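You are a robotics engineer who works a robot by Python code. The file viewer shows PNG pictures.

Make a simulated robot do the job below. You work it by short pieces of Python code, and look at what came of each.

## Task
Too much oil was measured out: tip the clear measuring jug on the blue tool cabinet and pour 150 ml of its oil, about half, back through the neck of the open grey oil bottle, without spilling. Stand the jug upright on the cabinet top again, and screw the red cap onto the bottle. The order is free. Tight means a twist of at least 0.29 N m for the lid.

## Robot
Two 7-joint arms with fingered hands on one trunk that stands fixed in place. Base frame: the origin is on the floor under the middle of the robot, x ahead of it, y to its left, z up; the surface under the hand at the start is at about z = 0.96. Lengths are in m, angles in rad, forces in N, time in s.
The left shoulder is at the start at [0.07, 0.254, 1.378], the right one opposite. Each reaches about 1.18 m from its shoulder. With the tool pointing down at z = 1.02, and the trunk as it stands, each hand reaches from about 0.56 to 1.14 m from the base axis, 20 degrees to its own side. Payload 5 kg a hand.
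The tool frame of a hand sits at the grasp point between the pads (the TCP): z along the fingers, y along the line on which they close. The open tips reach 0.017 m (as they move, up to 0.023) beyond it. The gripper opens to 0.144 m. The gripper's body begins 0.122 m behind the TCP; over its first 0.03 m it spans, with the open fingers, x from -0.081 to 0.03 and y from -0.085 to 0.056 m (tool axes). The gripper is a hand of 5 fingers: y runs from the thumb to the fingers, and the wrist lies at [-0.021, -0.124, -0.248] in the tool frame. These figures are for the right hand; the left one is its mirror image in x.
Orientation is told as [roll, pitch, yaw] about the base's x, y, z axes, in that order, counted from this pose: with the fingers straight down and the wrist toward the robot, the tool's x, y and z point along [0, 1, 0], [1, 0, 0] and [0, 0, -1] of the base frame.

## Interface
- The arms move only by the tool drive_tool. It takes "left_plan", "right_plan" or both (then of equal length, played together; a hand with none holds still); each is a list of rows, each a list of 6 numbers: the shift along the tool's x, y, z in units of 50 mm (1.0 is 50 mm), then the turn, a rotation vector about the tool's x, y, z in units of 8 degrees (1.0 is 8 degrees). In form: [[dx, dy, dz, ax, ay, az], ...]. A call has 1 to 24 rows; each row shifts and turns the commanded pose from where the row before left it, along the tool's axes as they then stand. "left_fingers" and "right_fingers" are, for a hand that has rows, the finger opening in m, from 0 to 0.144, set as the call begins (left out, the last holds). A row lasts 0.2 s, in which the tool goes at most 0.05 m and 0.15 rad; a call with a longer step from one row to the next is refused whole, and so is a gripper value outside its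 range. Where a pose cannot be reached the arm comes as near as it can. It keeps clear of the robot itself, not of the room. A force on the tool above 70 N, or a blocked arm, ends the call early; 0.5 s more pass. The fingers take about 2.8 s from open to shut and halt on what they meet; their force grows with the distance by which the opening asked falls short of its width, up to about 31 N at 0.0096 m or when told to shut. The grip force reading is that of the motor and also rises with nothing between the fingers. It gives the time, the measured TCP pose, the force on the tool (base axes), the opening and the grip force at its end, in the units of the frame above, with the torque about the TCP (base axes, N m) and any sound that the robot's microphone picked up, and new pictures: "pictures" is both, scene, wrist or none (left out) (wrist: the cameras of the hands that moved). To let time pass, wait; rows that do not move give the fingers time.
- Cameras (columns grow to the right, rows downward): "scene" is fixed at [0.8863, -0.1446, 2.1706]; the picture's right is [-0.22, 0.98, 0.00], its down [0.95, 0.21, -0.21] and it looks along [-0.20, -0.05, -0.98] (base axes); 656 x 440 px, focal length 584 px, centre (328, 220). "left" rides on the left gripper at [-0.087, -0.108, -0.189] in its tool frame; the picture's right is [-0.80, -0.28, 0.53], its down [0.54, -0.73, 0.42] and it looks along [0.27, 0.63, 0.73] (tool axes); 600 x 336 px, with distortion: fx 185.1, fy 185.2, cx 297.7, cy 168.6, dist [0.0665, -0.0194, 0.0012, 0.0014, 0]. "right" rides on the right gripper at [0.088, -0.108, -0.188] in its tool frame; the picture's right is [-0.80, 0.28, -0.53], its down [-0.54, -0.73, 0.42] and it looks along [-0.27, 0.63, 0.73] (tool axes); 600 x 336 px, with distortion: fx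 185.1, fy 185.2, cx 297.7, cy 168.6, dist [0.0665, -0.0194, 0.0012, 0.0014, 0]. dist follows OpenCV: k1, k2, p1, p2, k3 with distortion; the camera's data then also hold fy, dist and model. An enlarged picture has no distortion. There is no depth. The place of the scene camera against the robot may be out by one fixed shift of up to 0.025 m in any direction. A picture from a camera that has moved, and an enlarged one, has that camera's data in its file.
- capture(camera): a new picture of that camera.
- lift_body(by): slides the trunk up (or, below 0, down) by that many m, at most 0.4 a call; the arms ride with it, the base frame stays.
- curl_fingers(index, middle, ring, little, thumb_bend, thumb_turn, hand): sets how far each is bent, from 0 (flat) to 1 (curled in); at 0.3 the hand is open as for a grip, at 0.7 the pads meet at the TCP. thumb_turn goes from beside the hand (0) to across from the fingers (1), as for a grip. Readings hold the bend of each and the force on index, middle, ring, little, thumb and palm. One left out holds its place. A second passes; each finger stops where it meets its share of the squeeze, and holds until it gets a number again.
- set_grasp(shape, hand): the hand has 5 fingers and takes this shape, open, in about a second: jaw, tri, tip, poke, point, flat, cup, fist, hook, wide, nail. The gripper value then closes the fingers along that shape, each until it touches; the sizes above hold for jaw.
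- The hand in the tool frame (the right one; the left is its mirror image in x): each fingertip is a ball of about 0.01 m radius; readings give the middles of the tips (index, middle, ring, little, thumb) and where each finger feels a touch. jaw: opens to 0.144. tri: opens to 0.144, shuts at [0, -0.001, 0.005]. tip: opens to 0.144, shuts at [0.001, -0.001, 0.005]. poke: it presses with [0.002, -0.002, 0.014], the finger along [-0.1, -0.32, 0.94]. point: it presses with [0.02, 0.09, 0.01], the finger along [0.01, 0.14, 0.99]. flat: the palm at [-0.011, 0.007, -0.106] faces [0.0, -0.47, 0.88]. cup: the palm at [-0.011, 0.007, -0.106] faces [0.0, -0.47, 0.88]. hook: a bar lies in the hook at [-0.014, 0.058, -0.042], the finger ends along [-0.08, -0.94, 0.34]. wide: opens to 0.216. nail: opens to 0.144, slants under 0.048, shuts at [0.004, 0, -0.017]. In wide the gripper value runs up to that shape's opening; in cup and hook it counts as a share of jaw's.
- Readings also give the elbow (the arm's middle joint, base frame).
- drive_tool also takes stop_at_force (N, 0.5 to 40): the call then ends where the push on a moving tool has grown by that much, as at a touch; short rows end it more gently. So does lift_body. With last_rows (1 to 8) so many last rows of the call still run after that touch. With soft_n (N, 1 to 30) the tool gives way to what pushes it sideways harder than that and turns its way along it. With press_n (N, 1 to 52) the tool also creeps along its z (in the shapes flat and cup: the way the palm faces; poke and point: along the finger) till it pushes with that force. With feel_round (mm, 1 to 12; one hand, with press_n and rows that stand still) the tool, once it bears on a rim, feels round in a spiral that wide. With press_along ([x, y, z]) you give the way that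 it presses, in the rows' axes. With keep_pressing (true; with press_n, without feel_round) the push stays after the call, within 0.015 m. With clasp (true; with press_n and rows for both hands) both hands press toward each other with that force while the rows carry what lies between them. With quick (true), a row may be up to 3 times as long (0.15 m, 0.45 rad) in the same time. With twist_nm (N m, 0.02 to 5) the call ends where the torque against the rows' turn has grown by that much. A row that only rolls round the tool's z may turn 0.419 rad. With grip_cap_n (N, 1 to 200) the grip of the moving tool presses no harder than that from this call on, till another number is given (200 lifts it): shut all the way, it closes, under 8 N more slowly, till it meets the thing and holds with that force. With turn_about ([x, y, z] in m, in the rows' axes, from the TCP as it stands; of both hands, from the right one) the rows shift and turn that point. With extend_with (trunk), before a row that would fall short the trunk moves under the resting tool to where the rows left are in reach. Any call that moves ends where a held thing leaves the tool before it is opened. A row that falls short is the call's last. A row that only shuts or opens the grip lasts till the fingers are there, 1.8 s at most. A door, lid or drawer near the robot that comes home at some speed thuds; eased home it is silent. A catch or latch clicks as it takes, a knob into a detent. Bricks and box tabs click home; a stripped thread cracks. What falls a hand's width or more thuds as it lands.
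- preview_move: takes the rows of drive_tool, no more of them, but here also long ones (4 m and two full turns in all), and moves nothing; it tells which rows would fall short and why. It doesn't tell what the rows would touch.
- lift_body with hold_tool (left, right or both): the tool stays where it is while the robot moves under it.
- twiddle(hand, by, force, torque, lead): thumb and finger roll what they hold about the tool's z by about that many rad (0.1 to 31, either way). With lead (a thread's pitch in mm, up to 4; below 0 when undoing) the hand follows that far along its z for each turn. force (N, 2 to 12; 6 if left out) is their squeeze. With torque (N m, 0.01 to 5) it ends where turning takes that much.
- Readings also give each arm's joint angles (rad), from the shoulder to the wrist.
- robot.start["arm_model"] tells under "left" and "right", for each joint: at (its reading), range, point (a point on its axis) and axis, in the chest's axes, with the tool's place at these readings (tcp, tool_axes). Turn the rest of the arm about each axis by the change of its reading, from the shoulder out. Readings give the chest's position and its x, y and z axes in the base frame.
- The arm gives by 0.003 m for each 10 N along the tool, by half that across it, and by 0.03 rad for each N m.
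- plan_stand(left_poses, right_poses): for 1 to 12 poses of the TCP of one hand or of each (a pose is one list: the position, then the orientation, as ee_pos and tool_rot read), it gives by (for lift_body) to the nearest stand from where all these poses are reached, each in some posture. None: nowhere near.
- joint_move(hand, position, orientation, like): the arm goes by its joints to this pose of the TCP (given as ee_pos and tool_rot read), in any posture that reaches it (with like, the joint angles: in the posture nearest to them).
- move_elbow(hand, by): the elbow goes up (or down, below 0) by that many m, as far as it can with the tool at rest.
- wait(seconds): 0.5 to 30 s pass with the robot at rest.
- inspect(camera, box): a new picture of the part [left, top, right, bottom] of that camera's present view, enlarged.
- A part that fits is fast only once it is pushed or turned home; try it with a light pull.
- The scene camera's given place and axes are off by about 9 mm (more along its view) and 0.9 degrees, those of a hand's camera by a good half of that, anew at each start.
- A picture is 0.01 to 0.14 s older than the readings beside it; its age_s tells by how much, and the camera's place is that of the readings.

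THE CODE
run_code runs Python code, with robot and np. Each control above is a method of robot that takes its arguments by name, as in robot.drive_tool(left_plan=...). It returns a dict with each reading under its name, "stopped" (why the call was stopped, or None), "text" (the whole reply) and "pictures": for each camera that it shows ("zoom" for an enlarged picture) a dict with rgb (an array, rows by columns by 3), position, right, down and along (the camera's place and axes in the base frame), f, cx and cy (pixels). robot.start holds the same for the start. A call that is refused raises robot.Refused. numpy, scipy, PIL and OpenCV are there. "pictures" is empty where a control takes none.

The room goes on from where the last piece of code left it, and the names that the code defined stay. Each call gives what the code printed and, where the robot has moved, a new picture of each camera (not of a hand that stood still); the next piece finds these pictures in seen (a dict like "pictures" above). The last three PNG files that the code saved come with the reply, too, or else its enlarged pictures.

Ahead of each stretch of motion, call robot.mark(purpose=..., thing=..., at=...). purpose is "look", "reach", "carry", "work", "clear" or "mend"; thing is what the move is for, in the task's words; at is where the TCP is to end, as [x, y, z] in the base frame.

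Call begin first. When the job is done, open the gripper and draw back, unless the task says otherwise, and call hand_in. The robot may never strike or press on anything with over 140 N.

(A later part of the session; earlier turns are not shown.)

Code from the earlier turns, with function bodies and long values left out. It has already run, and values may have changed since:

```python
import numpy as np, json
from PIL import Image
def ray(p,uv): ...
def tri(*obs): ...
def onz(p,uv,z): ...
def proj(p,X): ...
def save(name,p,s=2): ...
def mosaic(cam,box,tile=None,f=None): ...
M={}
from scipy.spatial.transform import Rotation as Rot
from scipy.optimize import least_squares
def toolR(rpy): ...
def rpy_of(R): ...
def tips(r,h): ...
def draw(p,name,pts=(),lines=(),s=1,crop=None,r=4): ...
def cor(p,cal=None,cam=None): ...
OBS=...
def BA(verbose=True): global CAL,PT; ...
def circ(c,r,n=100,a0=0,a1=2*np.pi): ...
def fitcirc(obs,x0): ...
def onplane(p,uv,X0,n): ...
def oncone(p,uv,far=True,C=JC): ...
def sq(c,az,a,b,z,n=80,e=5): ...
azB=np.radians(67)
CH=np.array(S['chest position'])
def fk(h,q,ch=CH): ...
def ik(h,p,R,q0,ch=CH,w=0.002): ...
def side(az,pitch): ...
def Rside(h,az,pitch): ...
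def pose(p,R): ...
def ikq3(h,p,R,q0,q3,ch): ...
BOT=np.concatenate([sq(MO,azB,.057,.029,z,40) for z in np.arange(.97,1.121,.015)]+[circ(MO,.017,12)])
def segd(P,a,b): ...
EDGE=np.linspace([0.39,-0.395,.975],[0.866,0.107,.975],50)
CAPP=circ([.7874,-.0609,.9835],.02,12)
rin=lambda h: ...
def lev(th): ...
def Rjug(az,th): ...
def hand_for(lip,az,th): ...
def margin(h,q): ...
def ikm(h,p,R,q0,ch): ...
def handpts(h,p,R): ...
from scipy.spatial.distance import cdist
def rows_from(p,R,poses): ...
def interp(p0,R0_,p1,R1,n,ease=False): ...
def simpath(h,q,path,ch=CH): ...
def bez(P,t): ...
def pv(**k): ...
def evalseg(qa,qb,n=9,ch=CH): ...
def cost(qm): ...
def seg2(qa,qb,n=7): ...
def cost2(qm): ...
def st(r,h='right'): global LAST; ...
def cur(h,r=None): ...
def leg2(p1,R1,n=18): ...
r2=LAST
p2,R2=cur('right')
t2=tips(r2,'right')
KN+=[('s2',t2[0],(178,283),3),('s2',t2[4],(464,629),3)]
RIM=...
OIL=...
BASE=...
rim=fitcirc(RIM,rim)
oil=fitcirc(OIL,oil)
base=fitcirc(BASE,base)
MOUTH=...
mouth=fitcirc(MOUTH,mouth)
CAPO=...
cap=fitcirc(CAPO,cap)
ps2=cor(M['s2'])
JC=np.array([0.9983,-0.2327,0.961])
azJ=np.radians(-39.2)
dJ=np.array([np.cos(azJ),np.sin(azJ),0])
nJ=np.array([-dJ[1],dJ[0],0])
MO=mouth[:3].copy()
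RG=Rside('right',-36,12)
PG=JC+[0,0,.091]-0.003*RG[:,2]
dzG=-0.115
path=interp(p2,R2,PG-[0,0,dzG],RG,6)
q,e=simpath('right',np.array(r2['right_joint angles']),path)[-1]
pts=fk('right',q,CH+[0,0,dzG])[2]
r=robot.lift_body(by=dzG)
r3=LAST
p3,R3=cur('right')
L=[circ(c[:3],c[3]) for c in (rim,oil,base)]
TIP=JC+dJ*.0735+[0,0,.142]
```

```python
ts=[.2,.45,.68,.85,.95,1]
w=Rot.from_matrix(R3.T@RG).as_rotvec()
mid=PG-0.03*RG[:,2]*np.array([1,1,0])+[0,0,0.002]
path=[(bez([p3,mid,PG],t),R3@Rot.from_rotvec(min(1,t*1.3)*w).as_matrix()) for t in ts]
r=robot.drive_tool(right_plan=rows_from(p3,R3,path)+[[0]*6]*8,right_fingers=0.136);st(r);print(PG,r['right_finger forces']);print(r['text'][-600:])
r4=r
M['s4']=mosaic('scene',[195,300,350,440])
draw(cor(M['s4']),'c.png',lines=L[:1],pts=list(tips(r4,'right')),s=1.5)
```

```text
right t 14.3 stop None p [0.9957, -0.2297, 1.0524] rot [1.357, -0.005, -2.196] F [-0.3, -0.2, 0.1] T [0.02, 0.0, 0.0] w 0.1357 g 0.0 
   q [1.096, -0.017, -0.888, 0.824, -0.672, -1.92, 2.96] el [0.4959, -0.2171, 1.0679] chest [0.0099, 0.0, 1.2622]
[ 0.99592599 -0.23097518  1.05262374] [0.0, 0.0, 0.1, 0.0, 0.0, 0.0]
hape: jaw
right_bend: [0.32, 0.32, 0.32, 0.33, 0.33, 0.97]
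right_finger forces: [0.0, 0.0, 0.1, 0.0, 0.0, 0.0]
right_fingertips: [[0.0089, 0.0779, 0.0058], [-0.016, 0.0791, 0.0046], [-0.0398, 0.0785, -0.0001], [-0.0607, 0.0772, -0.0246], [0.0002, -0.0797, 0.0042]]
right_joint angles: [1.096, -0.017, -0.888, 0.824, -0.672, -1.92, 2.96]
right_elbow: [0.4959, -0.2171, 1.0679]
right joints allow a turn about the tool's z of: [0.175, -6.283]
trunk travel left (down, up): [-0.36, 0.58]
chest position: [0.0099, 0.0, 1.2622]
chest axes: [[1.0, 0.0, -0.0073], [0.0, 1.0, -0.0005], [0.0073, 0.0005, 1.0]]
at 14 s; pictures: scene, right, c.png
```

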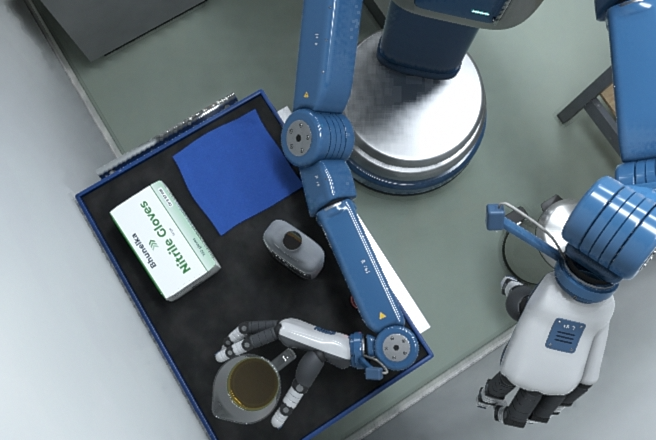

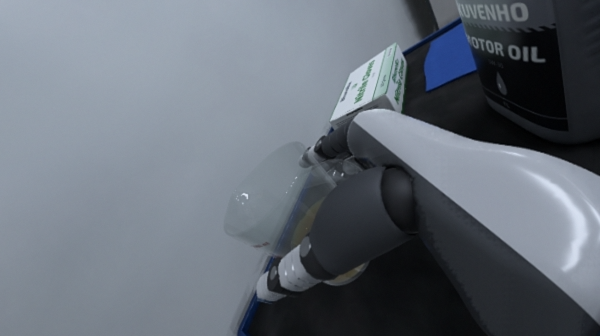

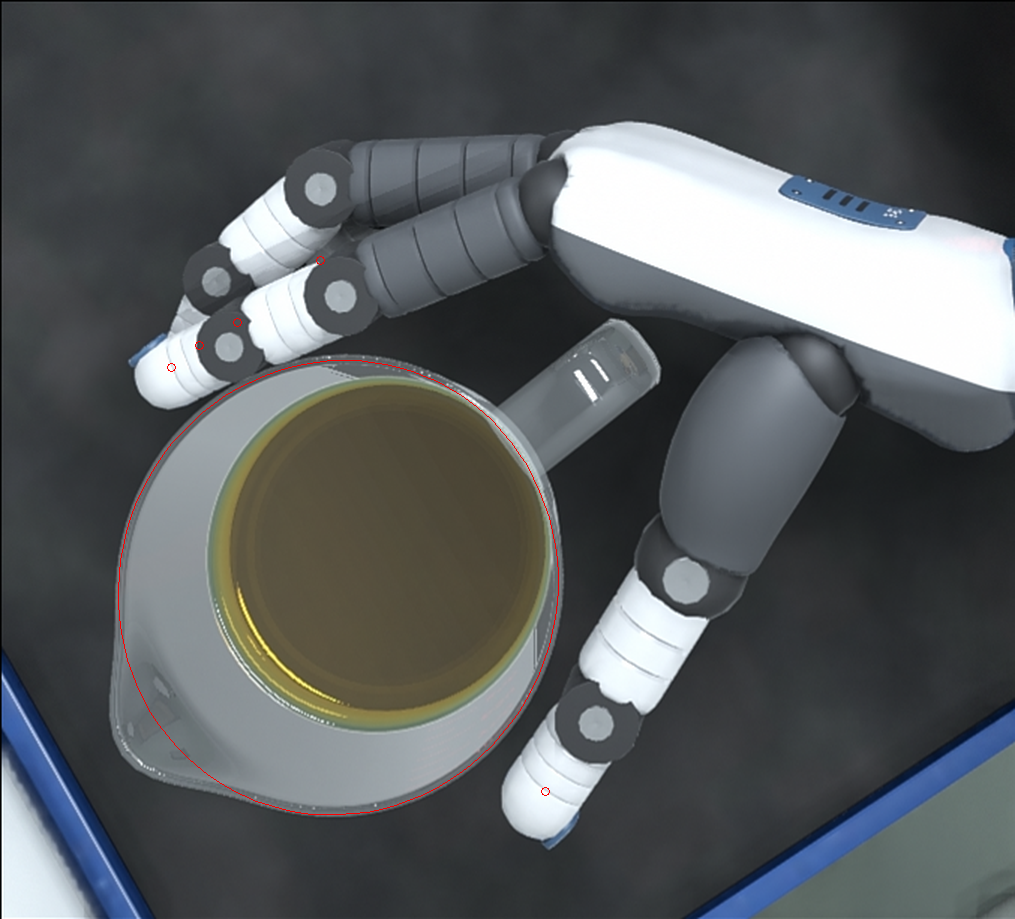

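```python
print(r4['text'][:1500])
r=robot.drive_tool(right_plan=[[0]*6]*7,right_fingers=0.09);st(r);print(r['text'][r['text'].find('right_ee'):])
r5=r
M['s5']=mosaic('scene',[195,300,350,440])
draw(cor(M['s5']),'c.png',lines=L[:1],pts=list(tips(r5,'right')),s=1.5)
```

```text
clock: 14.3
left_ee_pos: [0.833, 0.1158, 1.3548]
left_tool_rot: [0.0, 0.001, 0.002]
left_ft_force: [1.2, 0.5, 0.0]
left_mean force: [-0.03, 0.1, 0.19]
left_ft_torque: [-0.04, 0.01, 0.0]
left_gripper_width: 0.1438
left_grip_force: 0.0
left_shape: jaw
left_bend: [0.3, 0.3, 0.3, 0.3, 0.3, 0.97]
left_finger forces: [0.0, 0.1, 0.0, 0.0, 0.1, 0.0]
left_fingertips: [[-0.0096, 0.0809, 0.0049], [0.0157, 0.0822, 0.0062], [0.0401, 0.0822, 0.0], [0.0618, 0.0796, -0.0265], [-0.0003, -0.0832, 0.0029]]
left_joint angles: [1.531, 0.253, -0.623, 1.428, 0.7, -2.026, 0.621]
left_elbow: [0.5288, 0.3513, 1.274]
right_ee_pos: [0.9957, -0.2297, 1.0524]
right_tool_rot: [1.357, -0.005, -2.196]
right_ft_force: [-0.3, -0.2, 0.1]
right_mean force: [0.2, -0.1, -0.06]
right_ft_torque: [0.02, 0.0, 0.0]
right_gripper_width: 0.1357
right_grip_force: 0.0
right_shape: jaw
right_bend: [0.32, 0.32, 0.32, 0.33, 0.33, 0.97]
right_finger forces: [0.0, 0.0, 0.1, 0.0, 0.0, 0.0]
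right_fingertips: [[0.0089, 0.0779, 0.0058], [-0.016, 0.0791, 0.0046], [-0.0398, 0.0785, -0.0001], [-0.0607, 0.0772, -0.0246], [0.0002, -0.0797, 0.0042]]
right_joint angles: [1.096, -0.017, -0.888, 0.824, -0.672, -1.92, 2.96]
right_elbow: [0.4959, -0.2171, 1.0679]
right joints allow a turn about the tool's z of: [0.175, -6.283]
trunk travel left (down, up): [-0.36, 0.58]
chest position: [0.0099, 0.0, 1.2622]
chest axes: [[1.0, 0.0, -0.0073], [0.0, 1.0, -0.0005], [0.0073, 0.0005, 1.0]]
right t 16.7 stop None p [0.9959, -0.2296, 1.0524] rot [1.354, -0.008, -2.197] F [0.8, 0.7, -0.1] T [-0.1, 0.08, -0.03] w 0.1033 g 31.1 
   q [1.098, -0.017, -0.89, 0.822, -0.67, -1.92, 2.957] el [0.4959, -0.2171, 1.0679] chest [0.01, 0.0014, 1.2614]
right_ee_pos: [0.9959, -0.2296, 1.0524]
right_tool_rot: [1.354, -0.008, -2.197]
right_ft_force: [0.8, 0.7, -0.1]
right_mean force: [0.28, 0.08, 0.03]
right_ft_torque: [-0.1, 0.08, -0.03]
right_gripper_width: 0.1033
right_grip_force: 31.1
right_shape: jaw
right_bend: [0.4, 0.4, 0.42, 0.43, 0.43, 0.99]
right_finger forces: [16.8, 8.7, 4.3, 0.0, 30.0, 0.1]
right_fingertips: [[0.0083, 0.064, 0.0059], [-0.0162, 0.0636, 0.0043], [-0.0389, 0.0615, -0.0001], [-0.0604, 0.0619, -0.018], [0.0005, -0.0619, 0.0043]]
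right_touch: [[0.0093, 0.0581, 0.0022], [-0.0158, 0.0555, 0.004], [-0.0381, 0.0539, 0.002], -, [0.0013, -0.0557, 0.0043]]
right_joint angles: [1.098, -0.017, -0.89, 0.822, -0.67, -1.92, 2.957]
right_elbow: [0.4959, -0.2171, 1.0679]
right joints allow a turn about the tool's z of: [0.175, -6.283]
trunk travel left (down, up): [-0.36, 0.58]
chest position: [0.01, 0.0014, 1.2614]
chest axes: [[1.0, 0.0, -0.0074], [0.0, 1.0, -0.0006], [0.0074, 0.0006, 1.0]]
at 17 s; pictures: scene, right, c.png
```

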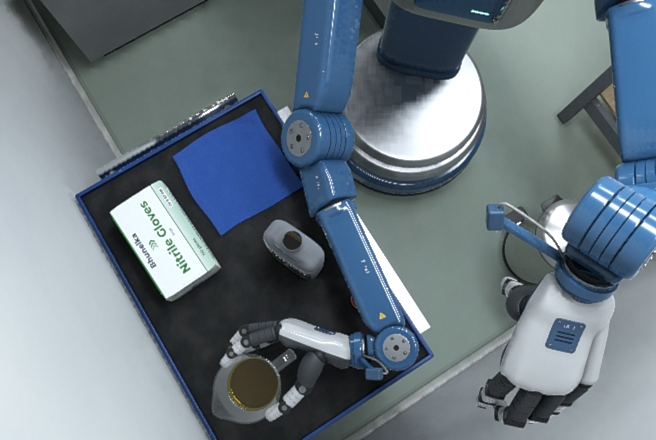

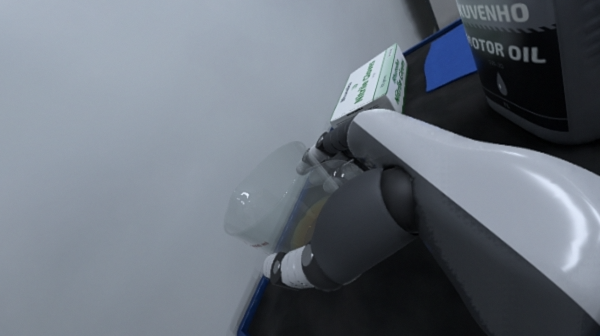

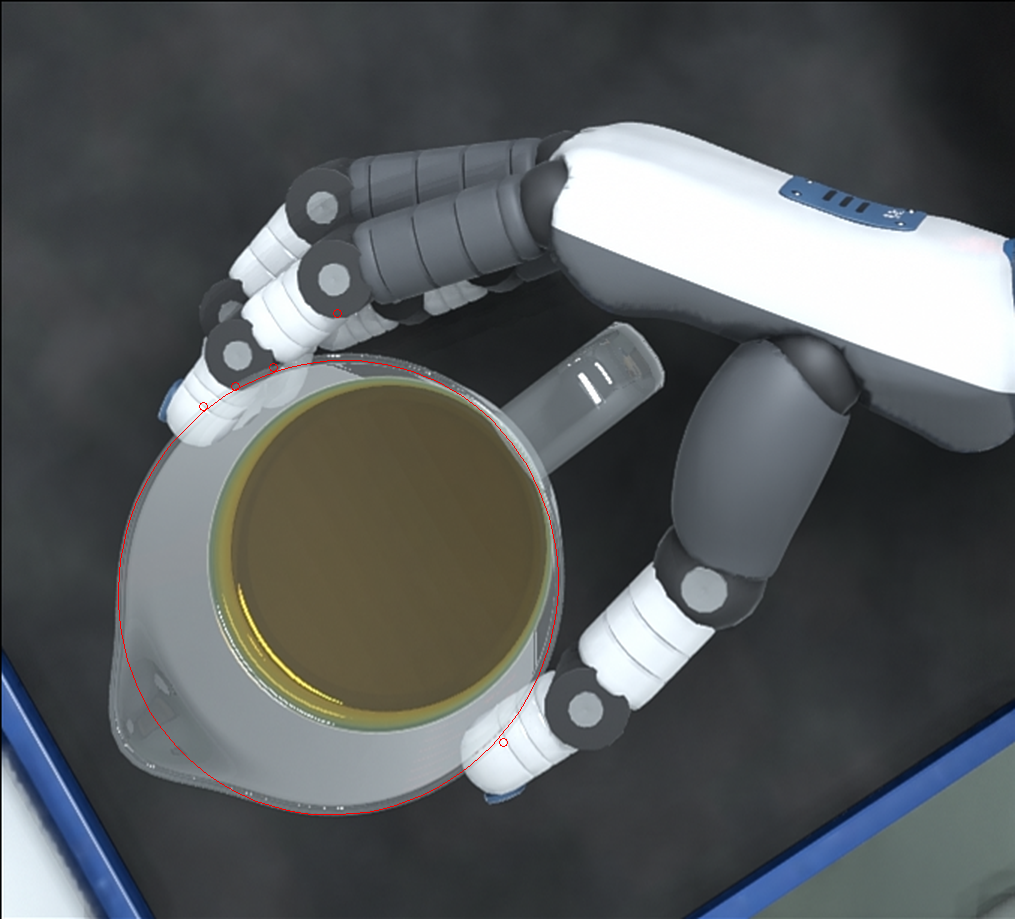

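```python
M['r5']=mosaic('right',[210,130,400,300])
p5,R5=cur('right',r5)
JC5=JC+0.0003*nJ
Rj0=Rjug(-39.6,0);Rjh=Rj0.T@R5;pjh=Rj0.T@(p5-JC5);LIP=np.array([.072,0,.1425])
def carry_path(p,R,azP,n=24,th1=45,h1=0.03):
    Rj=R@Rjh.T;c0=p+Rj@(np.array([0,0,.09])-pjh);az0=np.degrees(np.arctan2(Rj[1,0],Rj[0,0]))
    d=np.array([np.cos(np.radians(azP)),np.sin(np.radians(azP)),0])
    c1=MO+[0,0,h1]-0.012*d+Rjug(azP,th1)@(np.array([0,0,.09])-LIP)
    out=[]
    for k in range(1,n+1):
        t=k/n;s=0.3*t+0.7*(1-np.cos(np.pi*t))/2
        c=bez([c0,c0+[-.10,-.02,0],c1-0.07*d+[0.04,0,.07],c1],s);Rj=Rjug(az0+(azP-az0)*s,th1*np.clip((s-.3)/.7,0,1)**1.3)
        out.append((c+Rj@(pjh-[0,0,.09]),Rj@Rjh))
    return out
JP=np.concatenate([circ([0,0,h],.050+.063*h,24) for h in np.linspace(0,.142,8)]+[[LIP],[[-.1,0,.03]],[[-.1,0,.12]]])
def jugpts(p,R): Rj=R@Rjh.T;return p+(JP-pjh)@Rj.T
BOT=np.concatenate([sq(MO,azB,.057,.029,z,40) for z in np.arange(.97,1.116,.015)]+[sq(MO,azB,.04,.022,1.135,20,3),circ(MO-[0,0,.015],.022,12),circ(MO,.017,12)])
for up in [0.28,0.32]:
  for azP in [45,60]:
    ch=CH+[0,0,dzG+up];path=carry_path(p5+[0,0,up],R5,azP)
    path2=path+[hand_for(MO+[0,0,.008],azP,th) for th in range(50,80,3)]
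    Q=simpath('right',np.array(r5['right_joint angles']),path2,ch);print(up,azP,'clear',min(cdist(jugpts(*x),BOT).min() for x in path).round(3),min(cdist(handpts('right',*x),BOT).min() for x in path2).round(3),np.abs(np.array(rows_from(p5+[0,0,up],R5,path))).max(0).round(2))
    for i in [7,15,23,28,33]: q,e=Q[i];print('   ',i,q.round(2),round(e,4),fk('right',q,ch)[2][3].round(2))
    print(pv(right_plan=rows_from(p5+[0,0,up],R5,path2[1::2])))
```

```text
0.28 45 clear 0.03 0.095 [0.34 0.24 0.47 0.59 0.48 0.3 ]
    7 [ 0.81  0.4  -0.94  1.68 -0.59 -1.86  2.75] 0.0 [ 0.41 -0.41  1.25]
    15 [ 0.55  1.04 -0.81  2.36  0.08 -1.5   2.49] 0.0 [ 0.23 -0.64  1.33]
    23 [ 0.65  1.15 -0.86  2.32  0.49 -1.33  2.02] 0.0 [ 0.22 -0.67  1.38]
    28 [ 0.87  0.95 -0.94  2.21  0.62 -1.71  1.81] 0.0 [ 0.31 -0.62  1.37]
    33 [ 1.03  0.79 -1.02  2.06  0.69 -1.99  1.68] 0.0 [ 0.38 -0.56  1.38]
every row is in reach
0.28 60 clear 0.031 0.097 [0.32 0.24 0.43 0.69 0.48 0.36]
    7 [ 0.8   0.44 -0.93  1.71 -0.55 -1.79  2.75] 0.0 [ 0.4  -0.43  1.25]
    15 [ 0.6   1.19 -0.84  2.28  0.2  -1.16  2.44] 0.0 [ 0.2  -0.68  1.39]
    23 [ 0.75  1.26 -0.95  2.2   0.7  -0.99  1.73] 0.0 [ 0.2  -0.69  1.43]
    28 [ 0.94  1.06 -1.02  2.15  0.74 -1.42  1.58] 0.0 [ 0.29 -0.65  1.41]
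    33 [ 1.1   0.89 -1.1   2.07  0.76 -1.75  1.47] 0.0 [ 0.36 -0.6   1.41]
every row is in reach
0.32 45 clear 0.03 0.095 [0.4  0.24 0.45 0.59 0.48 0.3 ]
    7 [ 0.81  0.4  -0.94  1.67 -0.59 -1.86  2.76] 0.0 [ 0.4  -0.41  1.29]
    15 [ 0.53  1.04 -0.86  2.32  0.02 -1.46  2.54] 0.0 [ 0.22 -0.64  1.37]
    23 [ 0.63  1.15 -0.93  2.29  0.41 -1.27  2.06] 0.0 [ 0.22 -0.67  1.42]
    28 [ 0.83  0.95 -1.    2.18  0.56 -1.64  1.84] 0.0 [ 0.3  -0.62  1.4 ]
    33 [ 0.99  0.79 -1.06  2.05  0.65 -1.93  1.7 ] 0.0 [ 0.37 -0.56  1.4 ]
every row is in reach
0.32 60 clear 0.031 0.097 [0.38 0.24 0.41 0.69 0.48 0.36]
    7 [ 0.8   0.44 -0.93  1.71 -0.56 -1.78  2.76] 0.0 [ 0.4  -0.43  1.29]
    15 [ 0.57  1.18 -0.89  2.25  0.13 -1.12  2.48] 0.0 [ 0.2  -0.67  1.42]
    23 [ 0.73  1.25 -1.02  2.17  0.62 -0.93  1.77] 0.0 [ 0.2  -0.69  1.46]
    28 [ 0.91  1.06 -1.08  2.13  0.68 -1.36  1.61] 0.0 [ 0.28 -0.65  1.44]
    33 [ 1.06  0.89 -1.15  2.05  0.71 -1.69  1.5 ] 0.0 [ 0.36 -0.6   1.44]
every row is in reach
at 17 s; pictures: scene, 170_zoom.png, 171_zoom.png, 172_zoom.png
```

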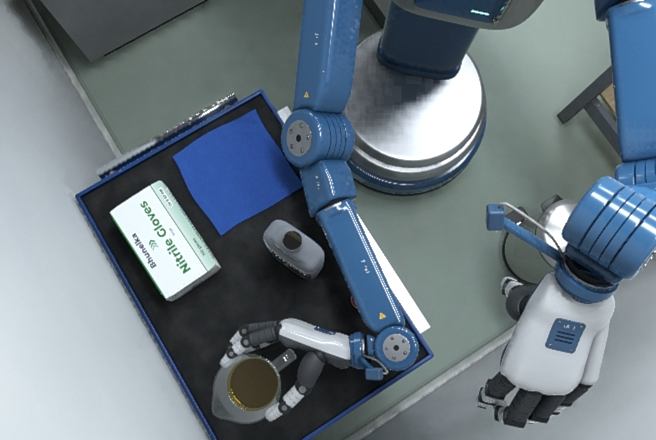

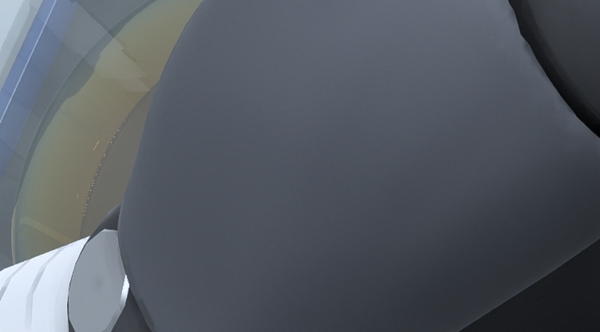

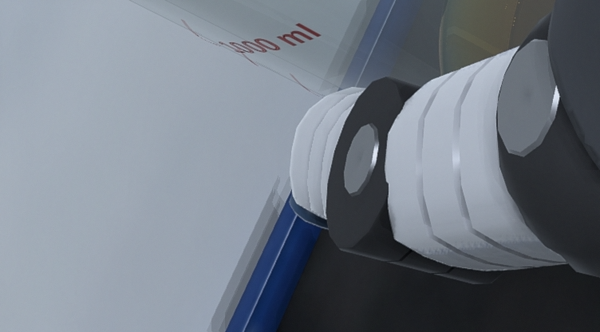

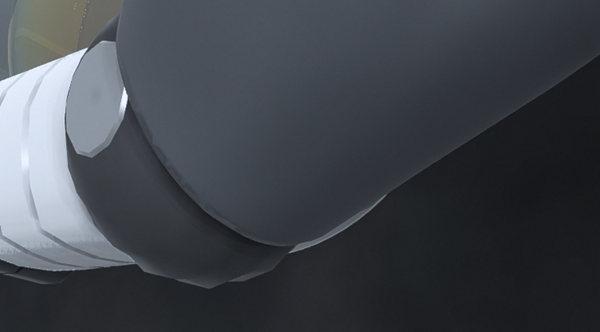

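```python
azP=55;dP=np.array([np.cos(np.radians(azP)),np.sin(np.radians(azP)),0])
robot.mark(purpose='carry',thing='measuring jug',at=[float(x) for x in hand_for(MO+[0,0,.03]-.012*dP,azP,45)[0]])
r=robot.lift_body(by=0.28);st(r)
WL=[]
def weigh(s,tag=''):
    r=robot.wait(seconds=s);global LAST;LAST=r
    f=r.get('right_mean force',r['right_ft_force']);WL.append((r['clock'],tag,s,f));print('weigh',tag,r['clock'],f,'T',r['right_ft_torque'],'left',r.get('left_mean force'),r['right_finger forces']);return r
for i in range(3): weigh(2,'up')
r6=LAST
M['r6']=mosaic('right',[210,130,400,300])
a=np.concatenate([M['r5']['rgb'],M['r6']['rgb']],1);Image.fromarray(a).save('a.png')
```

```text
right t 21.0 stop None p [0.9971, -0.2301, 1.3311] rot [1.356, -0.004, -2.197] F [0.0, -0.8, -4.5] T [0.05, -0.01, 0.0] w 0.1043 g 31.2 
   q [1.105, -0.005, -0.918, 0.841, -0.639, -1.937, 2.964] el [0.4982, -0.2234, 1.3515] chest [0.0129, -0.0, 1.5408]
weigh up 23.0 [-0.01, -0.03, -4.26] T [0.02, 0.0, 0.0] left [-0.08, 0.11, 0.03] [15.0, 9.0, 4.3, 0.0, 28.2, 0.1]
weigh up 25.0 [0.1, 0.16, -4.1] T [-0.02, 0.0, 0.0] left [0.09, 0.01, 0.03] [14.9, 9.1, 4.4, 0.0, 28.2, 0.1]
weigh up 27.0 [-0.14, -0.08, -4.14] T [-0.01, 0.0, 0.01] left [0.01, -0.09, 0.06] [14.9, 9.1, 4.4, 0.0, 28.3, 0.0]
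at 27 s; pictures: scene, right, left
```

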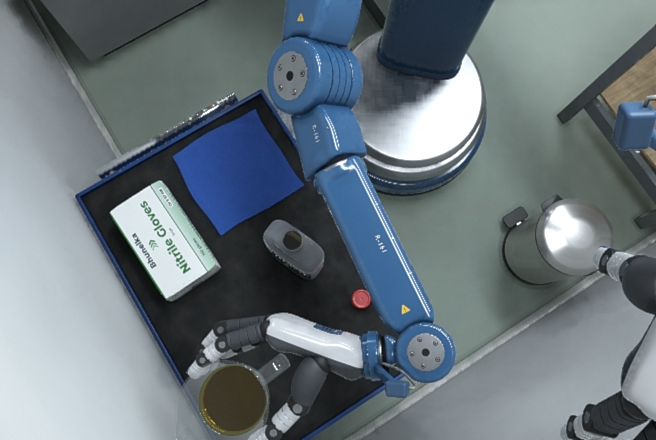

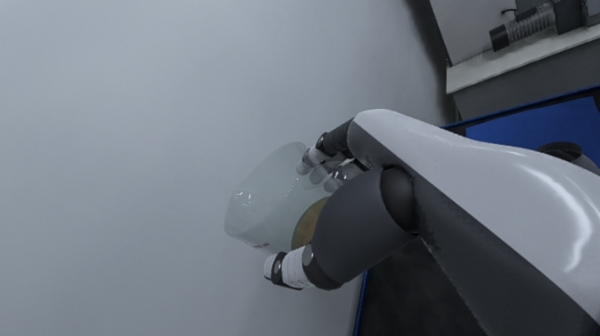

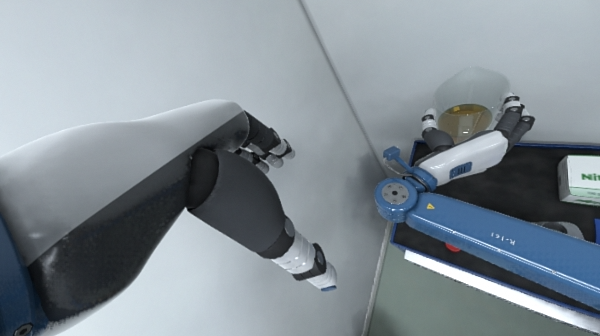

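```python
p6,R6=cur('right',r6)
path=carry_path(p6,R6,azP);rows=rows_from(p6,R6,path)
print(pv(right_plan=rows),min(cdist(jugpts(*x),BOT).min() for x in path))
r=robot.drive_tool(right_plan=rows);st(r)
def lipnow(r=None):
    p,R=cur('right',r);Rj=R@Rjh.T;lip=p+Rj@(LIP-pjh)
    th=np.degrees(np.arctan2(-Rj[2,0],Rj[2,2]));az=np.degrees(np.arctan2(-Rj[0,1],Rj[1,1]));roll=np.degrees(np.arcsin(Rj[2,1]))
    d=lip-MO;print('lip-mouth along %.4f left %.4f up %.4f tilt %.2f az %.1f roll %.2f'%(d@dP,d@np.cross([0,0,1],dP),d[2],th,az,roll));return lip,Rj
lipnow();weigh(15,'45');r7=LAST
```

```text
every row is in reach 0.03044943201583175
right t 32.3 stop None p [0.6736, -0.2951, 1.2178] rot [0.576, 0.035, -0.56] F [0.4, 0.2, -4.3] T [0.12, -0.07, -0.02] w 0.1036 g 31.2 
   q [0.386, 1.105, -0.517, 2.271, 0.599, -1.199, 1.682] el [0.1833, -0.6652, 1.3429] chest [0.01, -0.0024, 1.5413]
lip-mouth along -0.0127 left -0.0010 up 0.0317 tilt 44.64 az 54.9 roll -0.28
weigh 45 47.3 [-0.03, -0.02, -4.26] T [0.08, -0.07, 0.03] left [0.02, -0.01, 0.0] [16.5, 8.9, 3.7, 0.0, 28.6, 0.0]
at 47 s; pictures: scene, right
```

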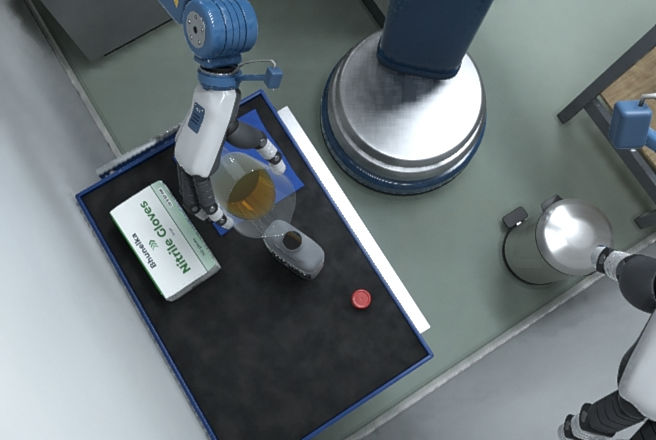

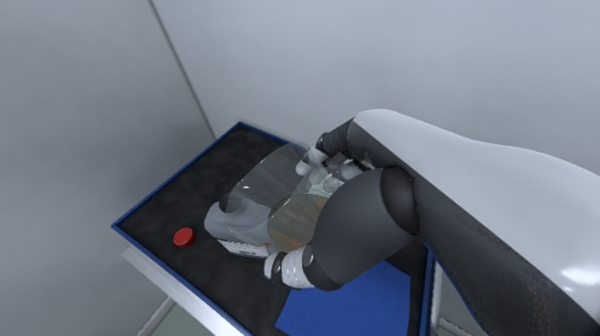

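```python
M['r7']=mosaic('right',[100,110,340,300]);M['s7']=mosaic('scene',[195,135,335,285]);M['l7']=mosaic('left',[490,190,600,270])
def juglines(r=None):
    p,R=cur('right',r);Rj=R@Rjh.T;T=lambda X:p+(np.array(X)-pjh)@Rj.T
    return [T(circ([0,0,.1432],.059)),T(circ([0,0,.001],.050)),circ(MO,.0169)],[T(LIP),MO]
L,Pp=juglines()
draw(cor(M['r7']),'a.png',lines=L,pts=Pp+[PT['cap'],PT['FL'],PT['BL'],PT['wL'],PT['clB']]);draw(cor(M['s7']),'b.png',lines=L,pts=Pp,s=1.6);draw(cor(M['l7']),'c.png',lines=L,pts=Pp,s=1.3)
```

```text
at 47 s; pictures: a.png, b.png, c.png
```

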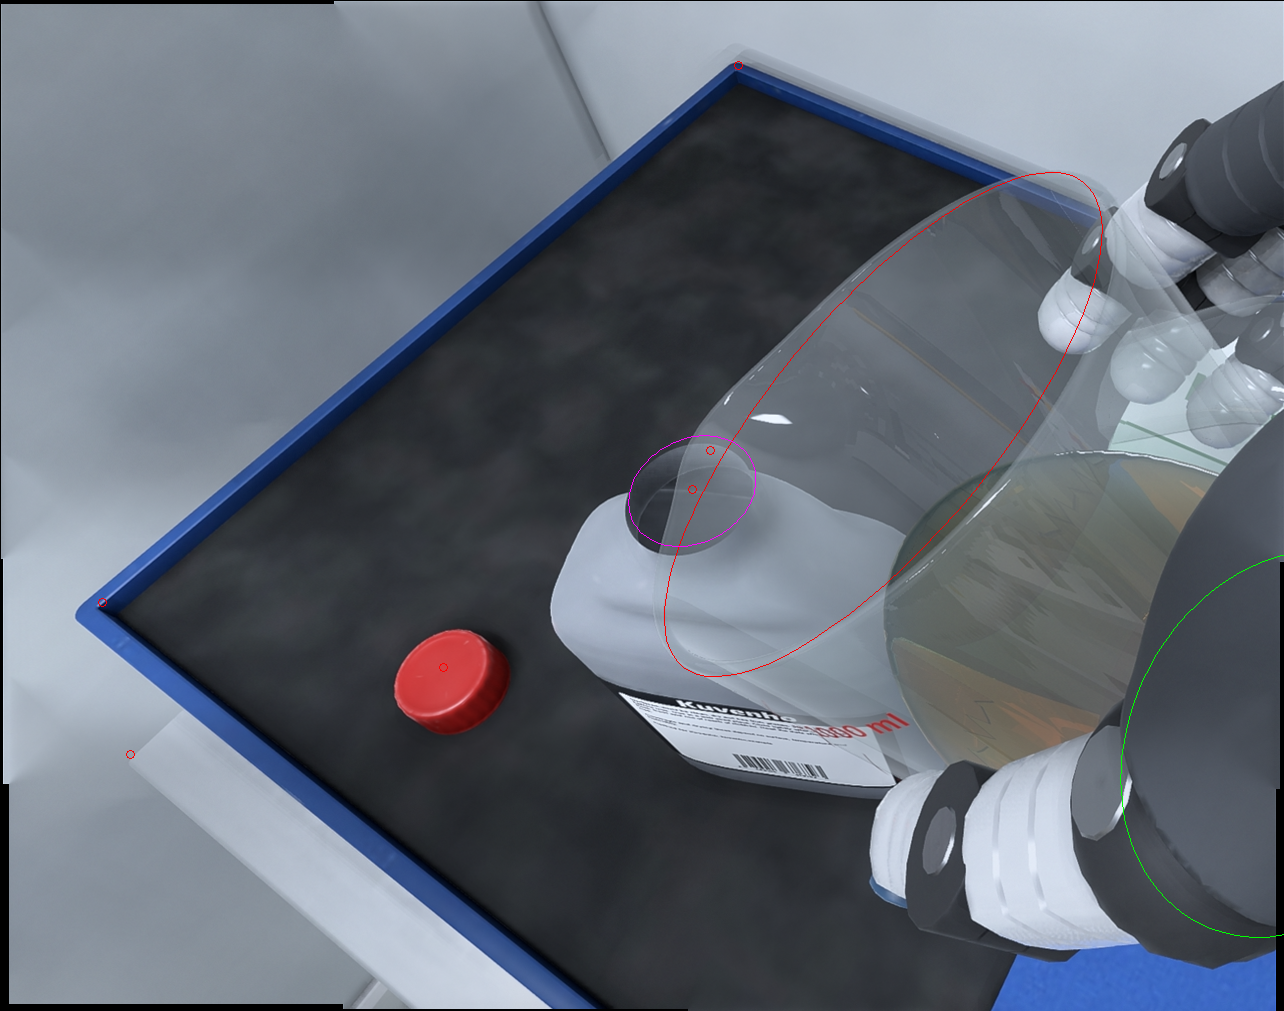

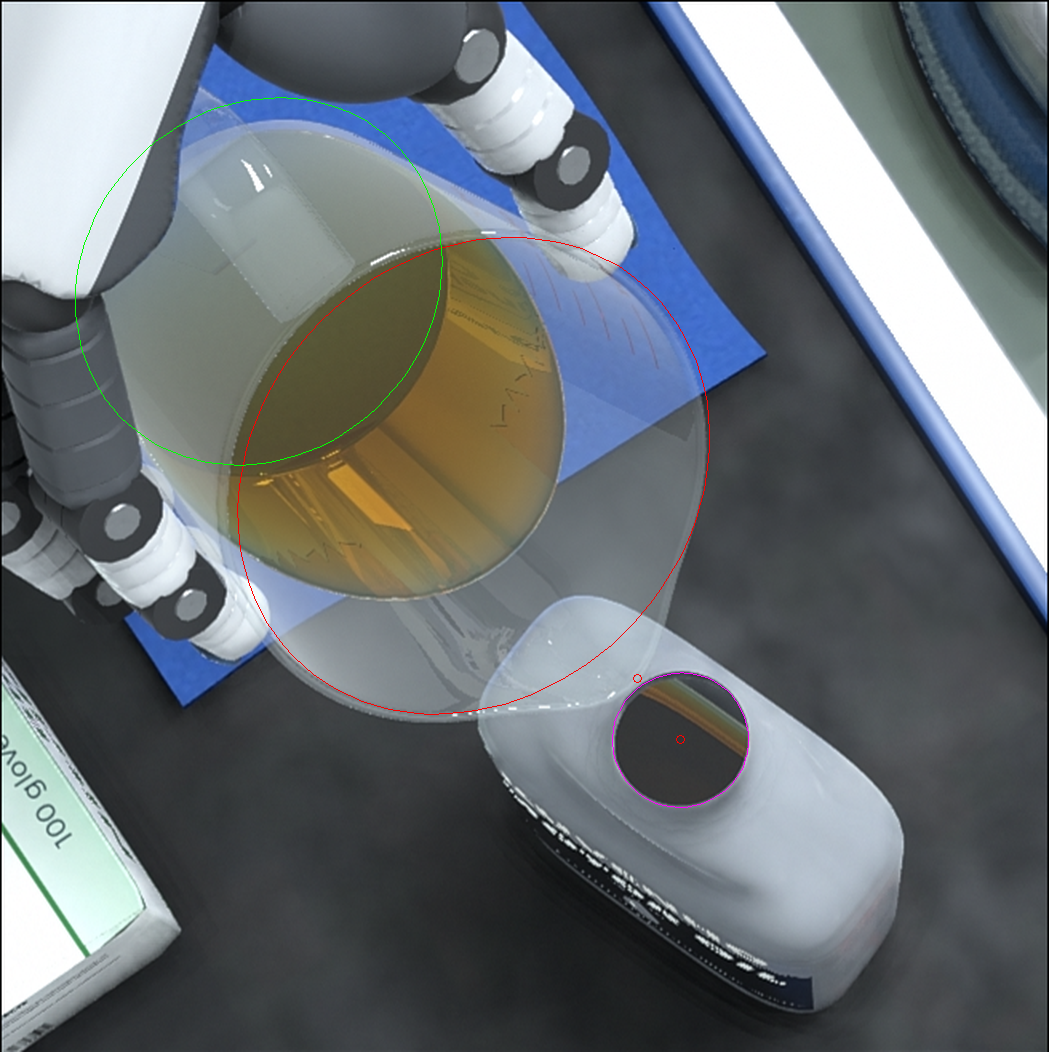

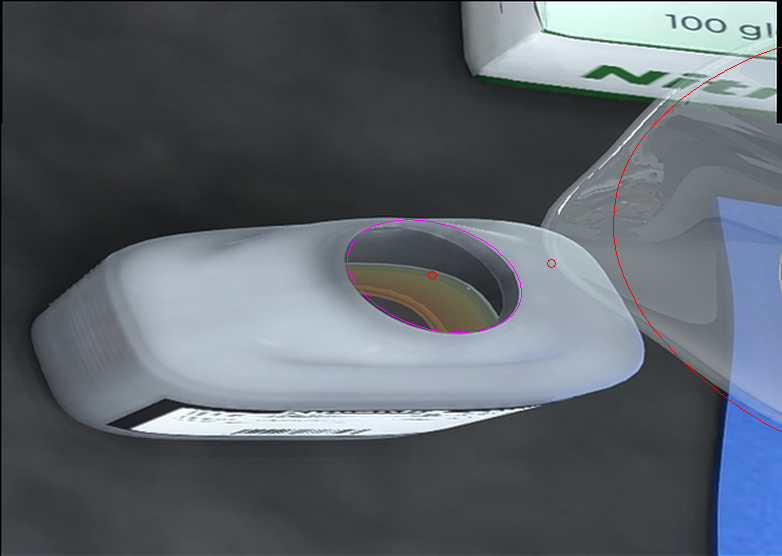

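```python
for k,uv in dict(BL=(738,67),FL=(100,603),wL=(129,757),cap=(442,674),mouth=(690,499)).items(): OBS[k]['r7']=uv
OBS['mouth']['l7']=(433/1.3,277/1.3);OBS['b2']['l3']=None;del OBS['b2']['l3']
OBS['BL']['l3']=(62/1.3,299/1.3)
t3=tips(r3,'right');KN+=[('s3',t3[0],(274/1.3,310/1.3),3),('s3',t3[4],(609/1.3,711/1.3),3),('l3',t3[4],(128/1.3,492/1.3),4)]
BA()
rim=fitcirc(RIM,rim);oil=fitcirc(OIL,oil);base=fitcirc(BASE,base)
MOUTH+=[('r7',[(626,515),(755,483),(672,555),(708,443),(645,465),(735,532)],1)]
mouth=fitcirc(MOUTH,mouth);MO=mouth[:3].copy()
out=[(333,390),(320,450),(316,520),(311,590),(312,640),(320,668),(338,692),(365,708),(420,721),(480,738),(540,750),(590,753)]
pj=cor(M['s_jug']);OUT=np.array([onz(pj,np.array(uv)/2,rim[2])-rim[:3] for uv in out]);OUT=np.c_[OUT@dJ,OUT@nJ]
print(np.c_[np.degrees(np.arctan2(OUT[:,1],OUT[:,0])),np.hypot(*OUT.T)*1000].round(1))
draw(cor(M['r7']),'a.png',crop=(600,140,1284,800),s=1.8);draw(cor(M['s7']),'b.png',crop=(30,40,500,520),s=2.4)
```

```text
scene [ 0.0106 -0.0067 -0.0026 -0.0169  0.0205 -0.0062] sd [0.0025 0.0026 0.0016 0.0025 0.0025 0.0016]
left [ 0.0002  0.0097  0.0039 -0.0017 -0.0041  0.0049] sd [0.0013 0.0013 0.0016 0.0028 0.0031 0.0022]
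right [-0.001  -0.0011  0.0109 -0.0055  0.0076 -0.0015] sd [0.0008 0.0008 0.0012 0.0014 0.0011 0.0016]
FL [0.8685 0.0983 0.9685] [0.0011 0.0011 0.0018]
BL [ 1.1834 -0.2164  0.9683] [0.0022 0.0011 0.0019]
clA [ 0.4382 -0.3723  0.9662] [0.0012 0.0012 0.0014]
clB [ 0.581  -0.2284  0.9665] [0.0011 0.001  0.0014]
clC [ 0.7264 -0.3727  0.9662] [0.001  0.0011 0.0017]
clD [ 0.5835 -0.5169  0.9662] [0.001  0.0013 0.0015]
wR [ 0.4013 -0.3112  0.9285] [0.0013 0.0012 0.0015]
wL [0.8103 0.0983 0.9285] [0.0011 0.0012 0.0015]
cap [ 0.7889 -0.0595  0.9801] [0.001  0.0009 0.0022]
mouth [ 0.7311 -0.2102  1.1698] [0.0008 0.0008 0.0012]
g1 [ 0.6663 -0.5258  1.0249] [0.001  0.0015 0.003 ]
g2 [ 0.8074 -0.3692  1.0247] [0.001  0.0011 0.0029]
b1 [ 0.7379 -0.5883  1.0231] [0.0017 0.0032 0.007 ]
b2 [ 0.8767 -0.4343  1.0251] [0.0016 0.0018 0.0028]
[('BL', 'l3', (3.2, 1.4)), ('cap', 'r7', (0.4, -3.8)), ('mouth', 'r7', (0.7, -5.7)), ('b2', 's0', (-3.3, -4.3)), ('tip', 'r0h', (1.1, 4.1)), ('tip', 'l0h', (-1.5, 3.9)), ('tip', 's0', (4.5, -9.2)), ('tip', 's0', (11.6, -7.4)), ('tip', 's0L', (7.0, 6.8)), ('tip', 's0L', (0.7, -6.2)), ('tip', 's0L', (-1.8, -6.5)), ('tip', 's1', (1.3, 3.6)), ('tip', 's2', (-4.8, 2.7)), ('tip', 's2', (-2.8, 0.6))]
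[ 0.9977 -0.232   1.1052  0.059 ] 1.35
[ 0.9976 -0.2319  1.0041  0.0504] 2.75
[ 0.9965 -0.232   0.9633  0.0498] 3.37
[ 0.7316 -0.2103  1.1698  0.0169] 1.66
[[-54.7  59.5]
 [-42.2  59.5]
 [-28.   60.6]
 [-15.2  65.3]
 [ -7.   69.5]
 [ -2.2  71.1]
 [  3.1  71. ]
 [  8.4  69. ]
 [ 18.   63.6]
 [ 30.3  60.6]
 [ 43.1  59.6]
 [ 53.6  59.5]]
at 47 s; pictures: a.png, b.png
```

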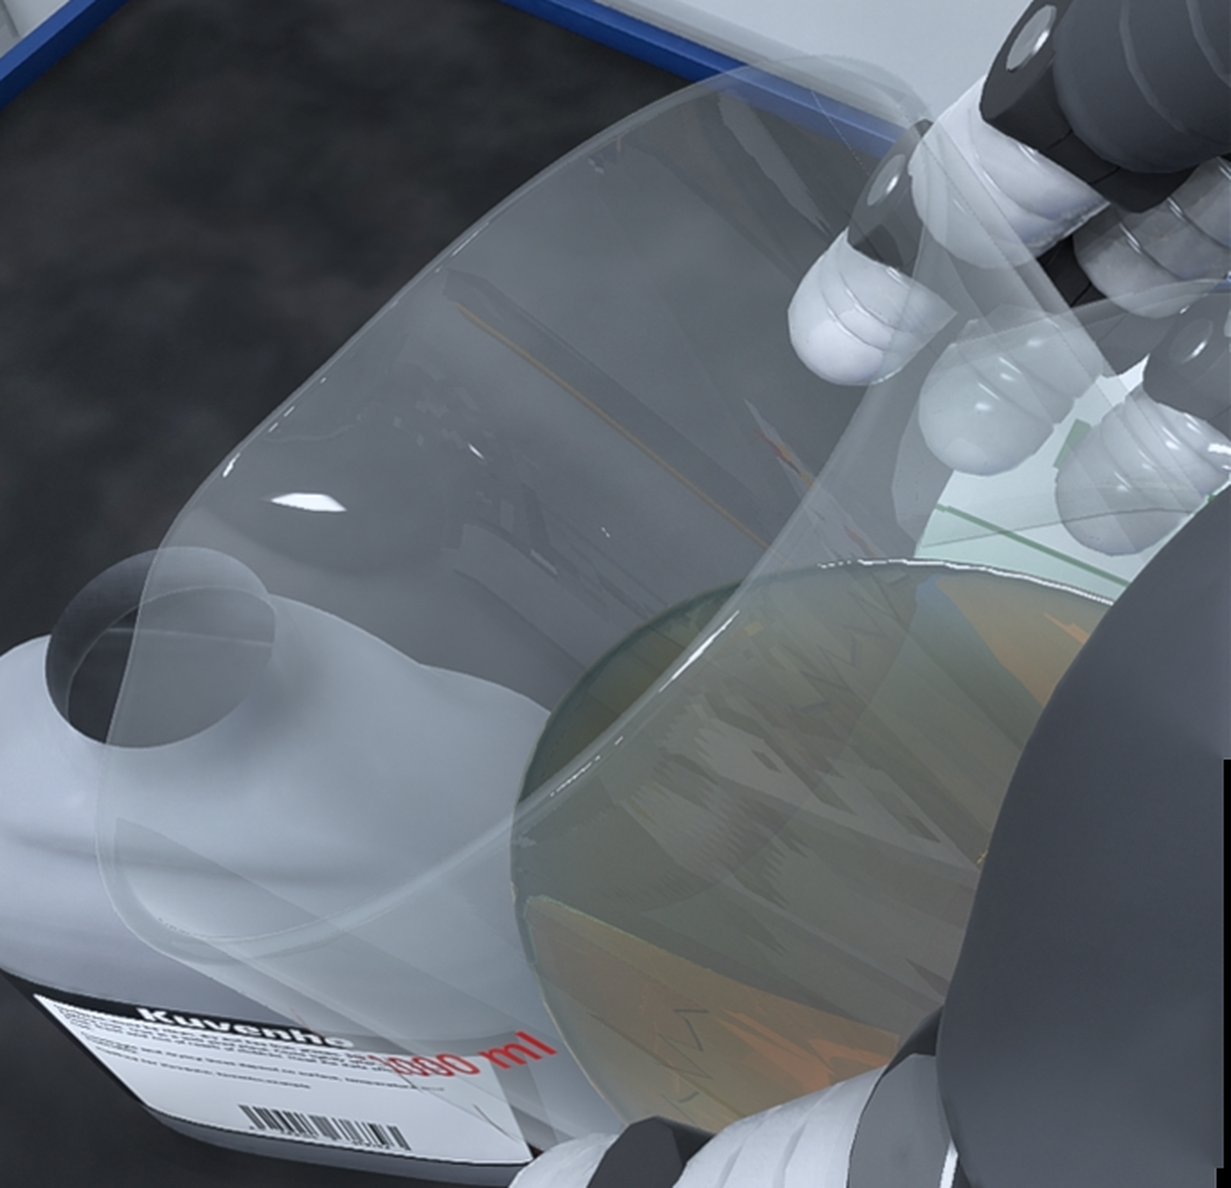

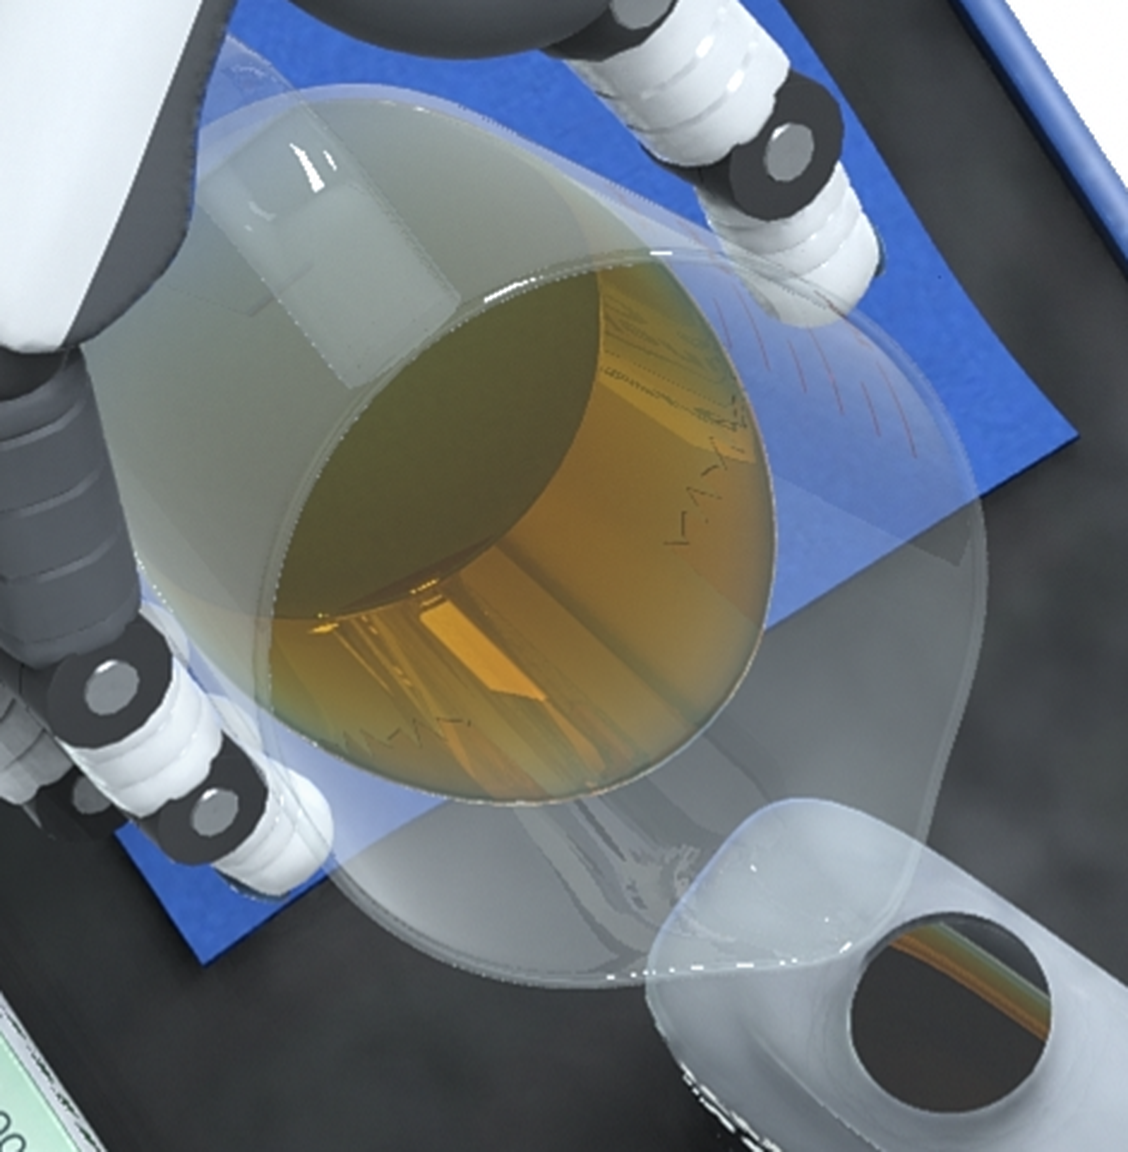

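```python
HR=0.1432
def rimc(n=720):
    a=np.linspace(-np.pi,np.pi,n);r=.0595+.0118*np.exp(-(a/np.radians(17.8))**2);return np.stack([r*np.cos(a),r*np.sin(a),np.full(n,HR)],1)
RIMC=rimc();BASEC=circ([0,0,.002],.0502,720)
def cp(pts,off,s): return np.array(pts)/s+off
FIT=[('r7',RIMC,cp([(97,850),(105,745),(125,660),(150,570),(185,505),(235,447),(330,365),(440,258),(600,132),(740,70),(830,56),(900,85),(700,660),(580,785),(400,897),(270,953),(190,960),(125,925)],(600,140),1.8)),
('s7',RIMC,cp([(660,248),(520,279),(400,350),(298,488),(253,660),(400,945),(560,989),(720,973),(830,960),(880,930),(915,870),(945,770),(987,600),(965,440),(880,327),(780,268)],(30,40),2.4)),
('l7',RIMC,cp([(543,230),(560,197),(600,153),(650,103),(700,65),(642,330),(700,385)],(0,0),1.3)),
('s7',BASEC,cp([(370,84),(470,103),(250,108)],(30,40),2.4))]
def raydist(p,uvs,C):
    out=[]
    for uv in uvs:
        o,d=ray(p,uv);V=C-o;E=V-np.outer(V@d,d);i=np.argmin((E**2).sum(1));j=min(max(i,1),len(C)-2)
        n=np.cross(C[j+1]-C[j-1],d);n/=np.linalg.norm(n);out.append(E[i]@n)
    return np.array(out)
def fitjug(FIT,r,prior=(.004,.05)):
    p,R=cur('right',r);Rj=R@Rjh.T;c=p+Rj@(np.array([0,0,.09])-pjh)
    def T(x,X): return c+x[:3]+(X-[0,0,.09])@(Rj@Rot.from_rotvec(x[3:]).as_matrix()).T
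    def res(x): return np.r_[np.concatenate([raydist(cor(M[v]),uv,T(x,C)) for v,C,uv in FIT])/.0006,x[:3]/prior[0],x[3:]/prior[1]]
    s=least_squares(res,np.zeros(6),loss='soft_l1',x_scale=[.001]*3+[.01]*3,diff_step=None)
    print('shift',(Rj.T@s.x[:3]).round(4),'rot deg',np.degrees(s.x[3:]).round(2),'res mm',(res(s.x)[:-6]*.6).round(1))
    Rj2=Rj@Rot.from_rotvec(s.x[3:]).as_matrix();o=T(s.x,np.zeros(3))
    return Rj2.T@R,Rj2.T@(p-o)
Rjh0,pjh0=Rjh.copy(),pjh.copy()
Rjh,pjh=fitjug(FIT,r7);LIP=np.array([.0708,0,HR]);lipnow(r7)
def juglines(r=None):
    p,R=cur('right',r);Rj=R@Rjh.T;T=lambda X:p+(np.array(X)-pjh)@Rj.T
    return [T(RIMC),T(BASEC),circ(MO,.0169)],[T(LIP),MO]
L,Pp=juglines(r7)
draw(cor(M['r7']),'a.png',lines=L,pts=Pp,crop=(600,140,1284,800),s=1.5);draw(cor(M['s7']),'b.png',lines=L,pts=Pp,s=1.6);draw(cor(M['l7']),'c.png',lines=L,pts=Pp,s=1.3)
```

```text
shift [ 0.0015 -0.0007  0.0011] rot deg [ 0.72 -4.32 -1.77] res mm [ 0.3  0.3  0.6  0.2  0.1  0.  -0.6 -0.1  0.5  0.1  0.1 -0.8 -0.   0.6
 -0.1  0.5  1.   0.8  0.2  0.   0.6  0.3  1.   1.9  0.9 -0.3 -0.7 -0.7
 -0.7 -0.4 -0.5  0.1 -0.2 -0.   0.2  0.2  1.1  1.1  1.2  0.4  2.8  0.1
  0.2  0.4]
lip-mouth along -0.0121 left -0.0043 up 0.0363 tilt 40.34 az 53.1 roll -0.43
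at 47 s; pictures: a.png, b.png, c.png
```

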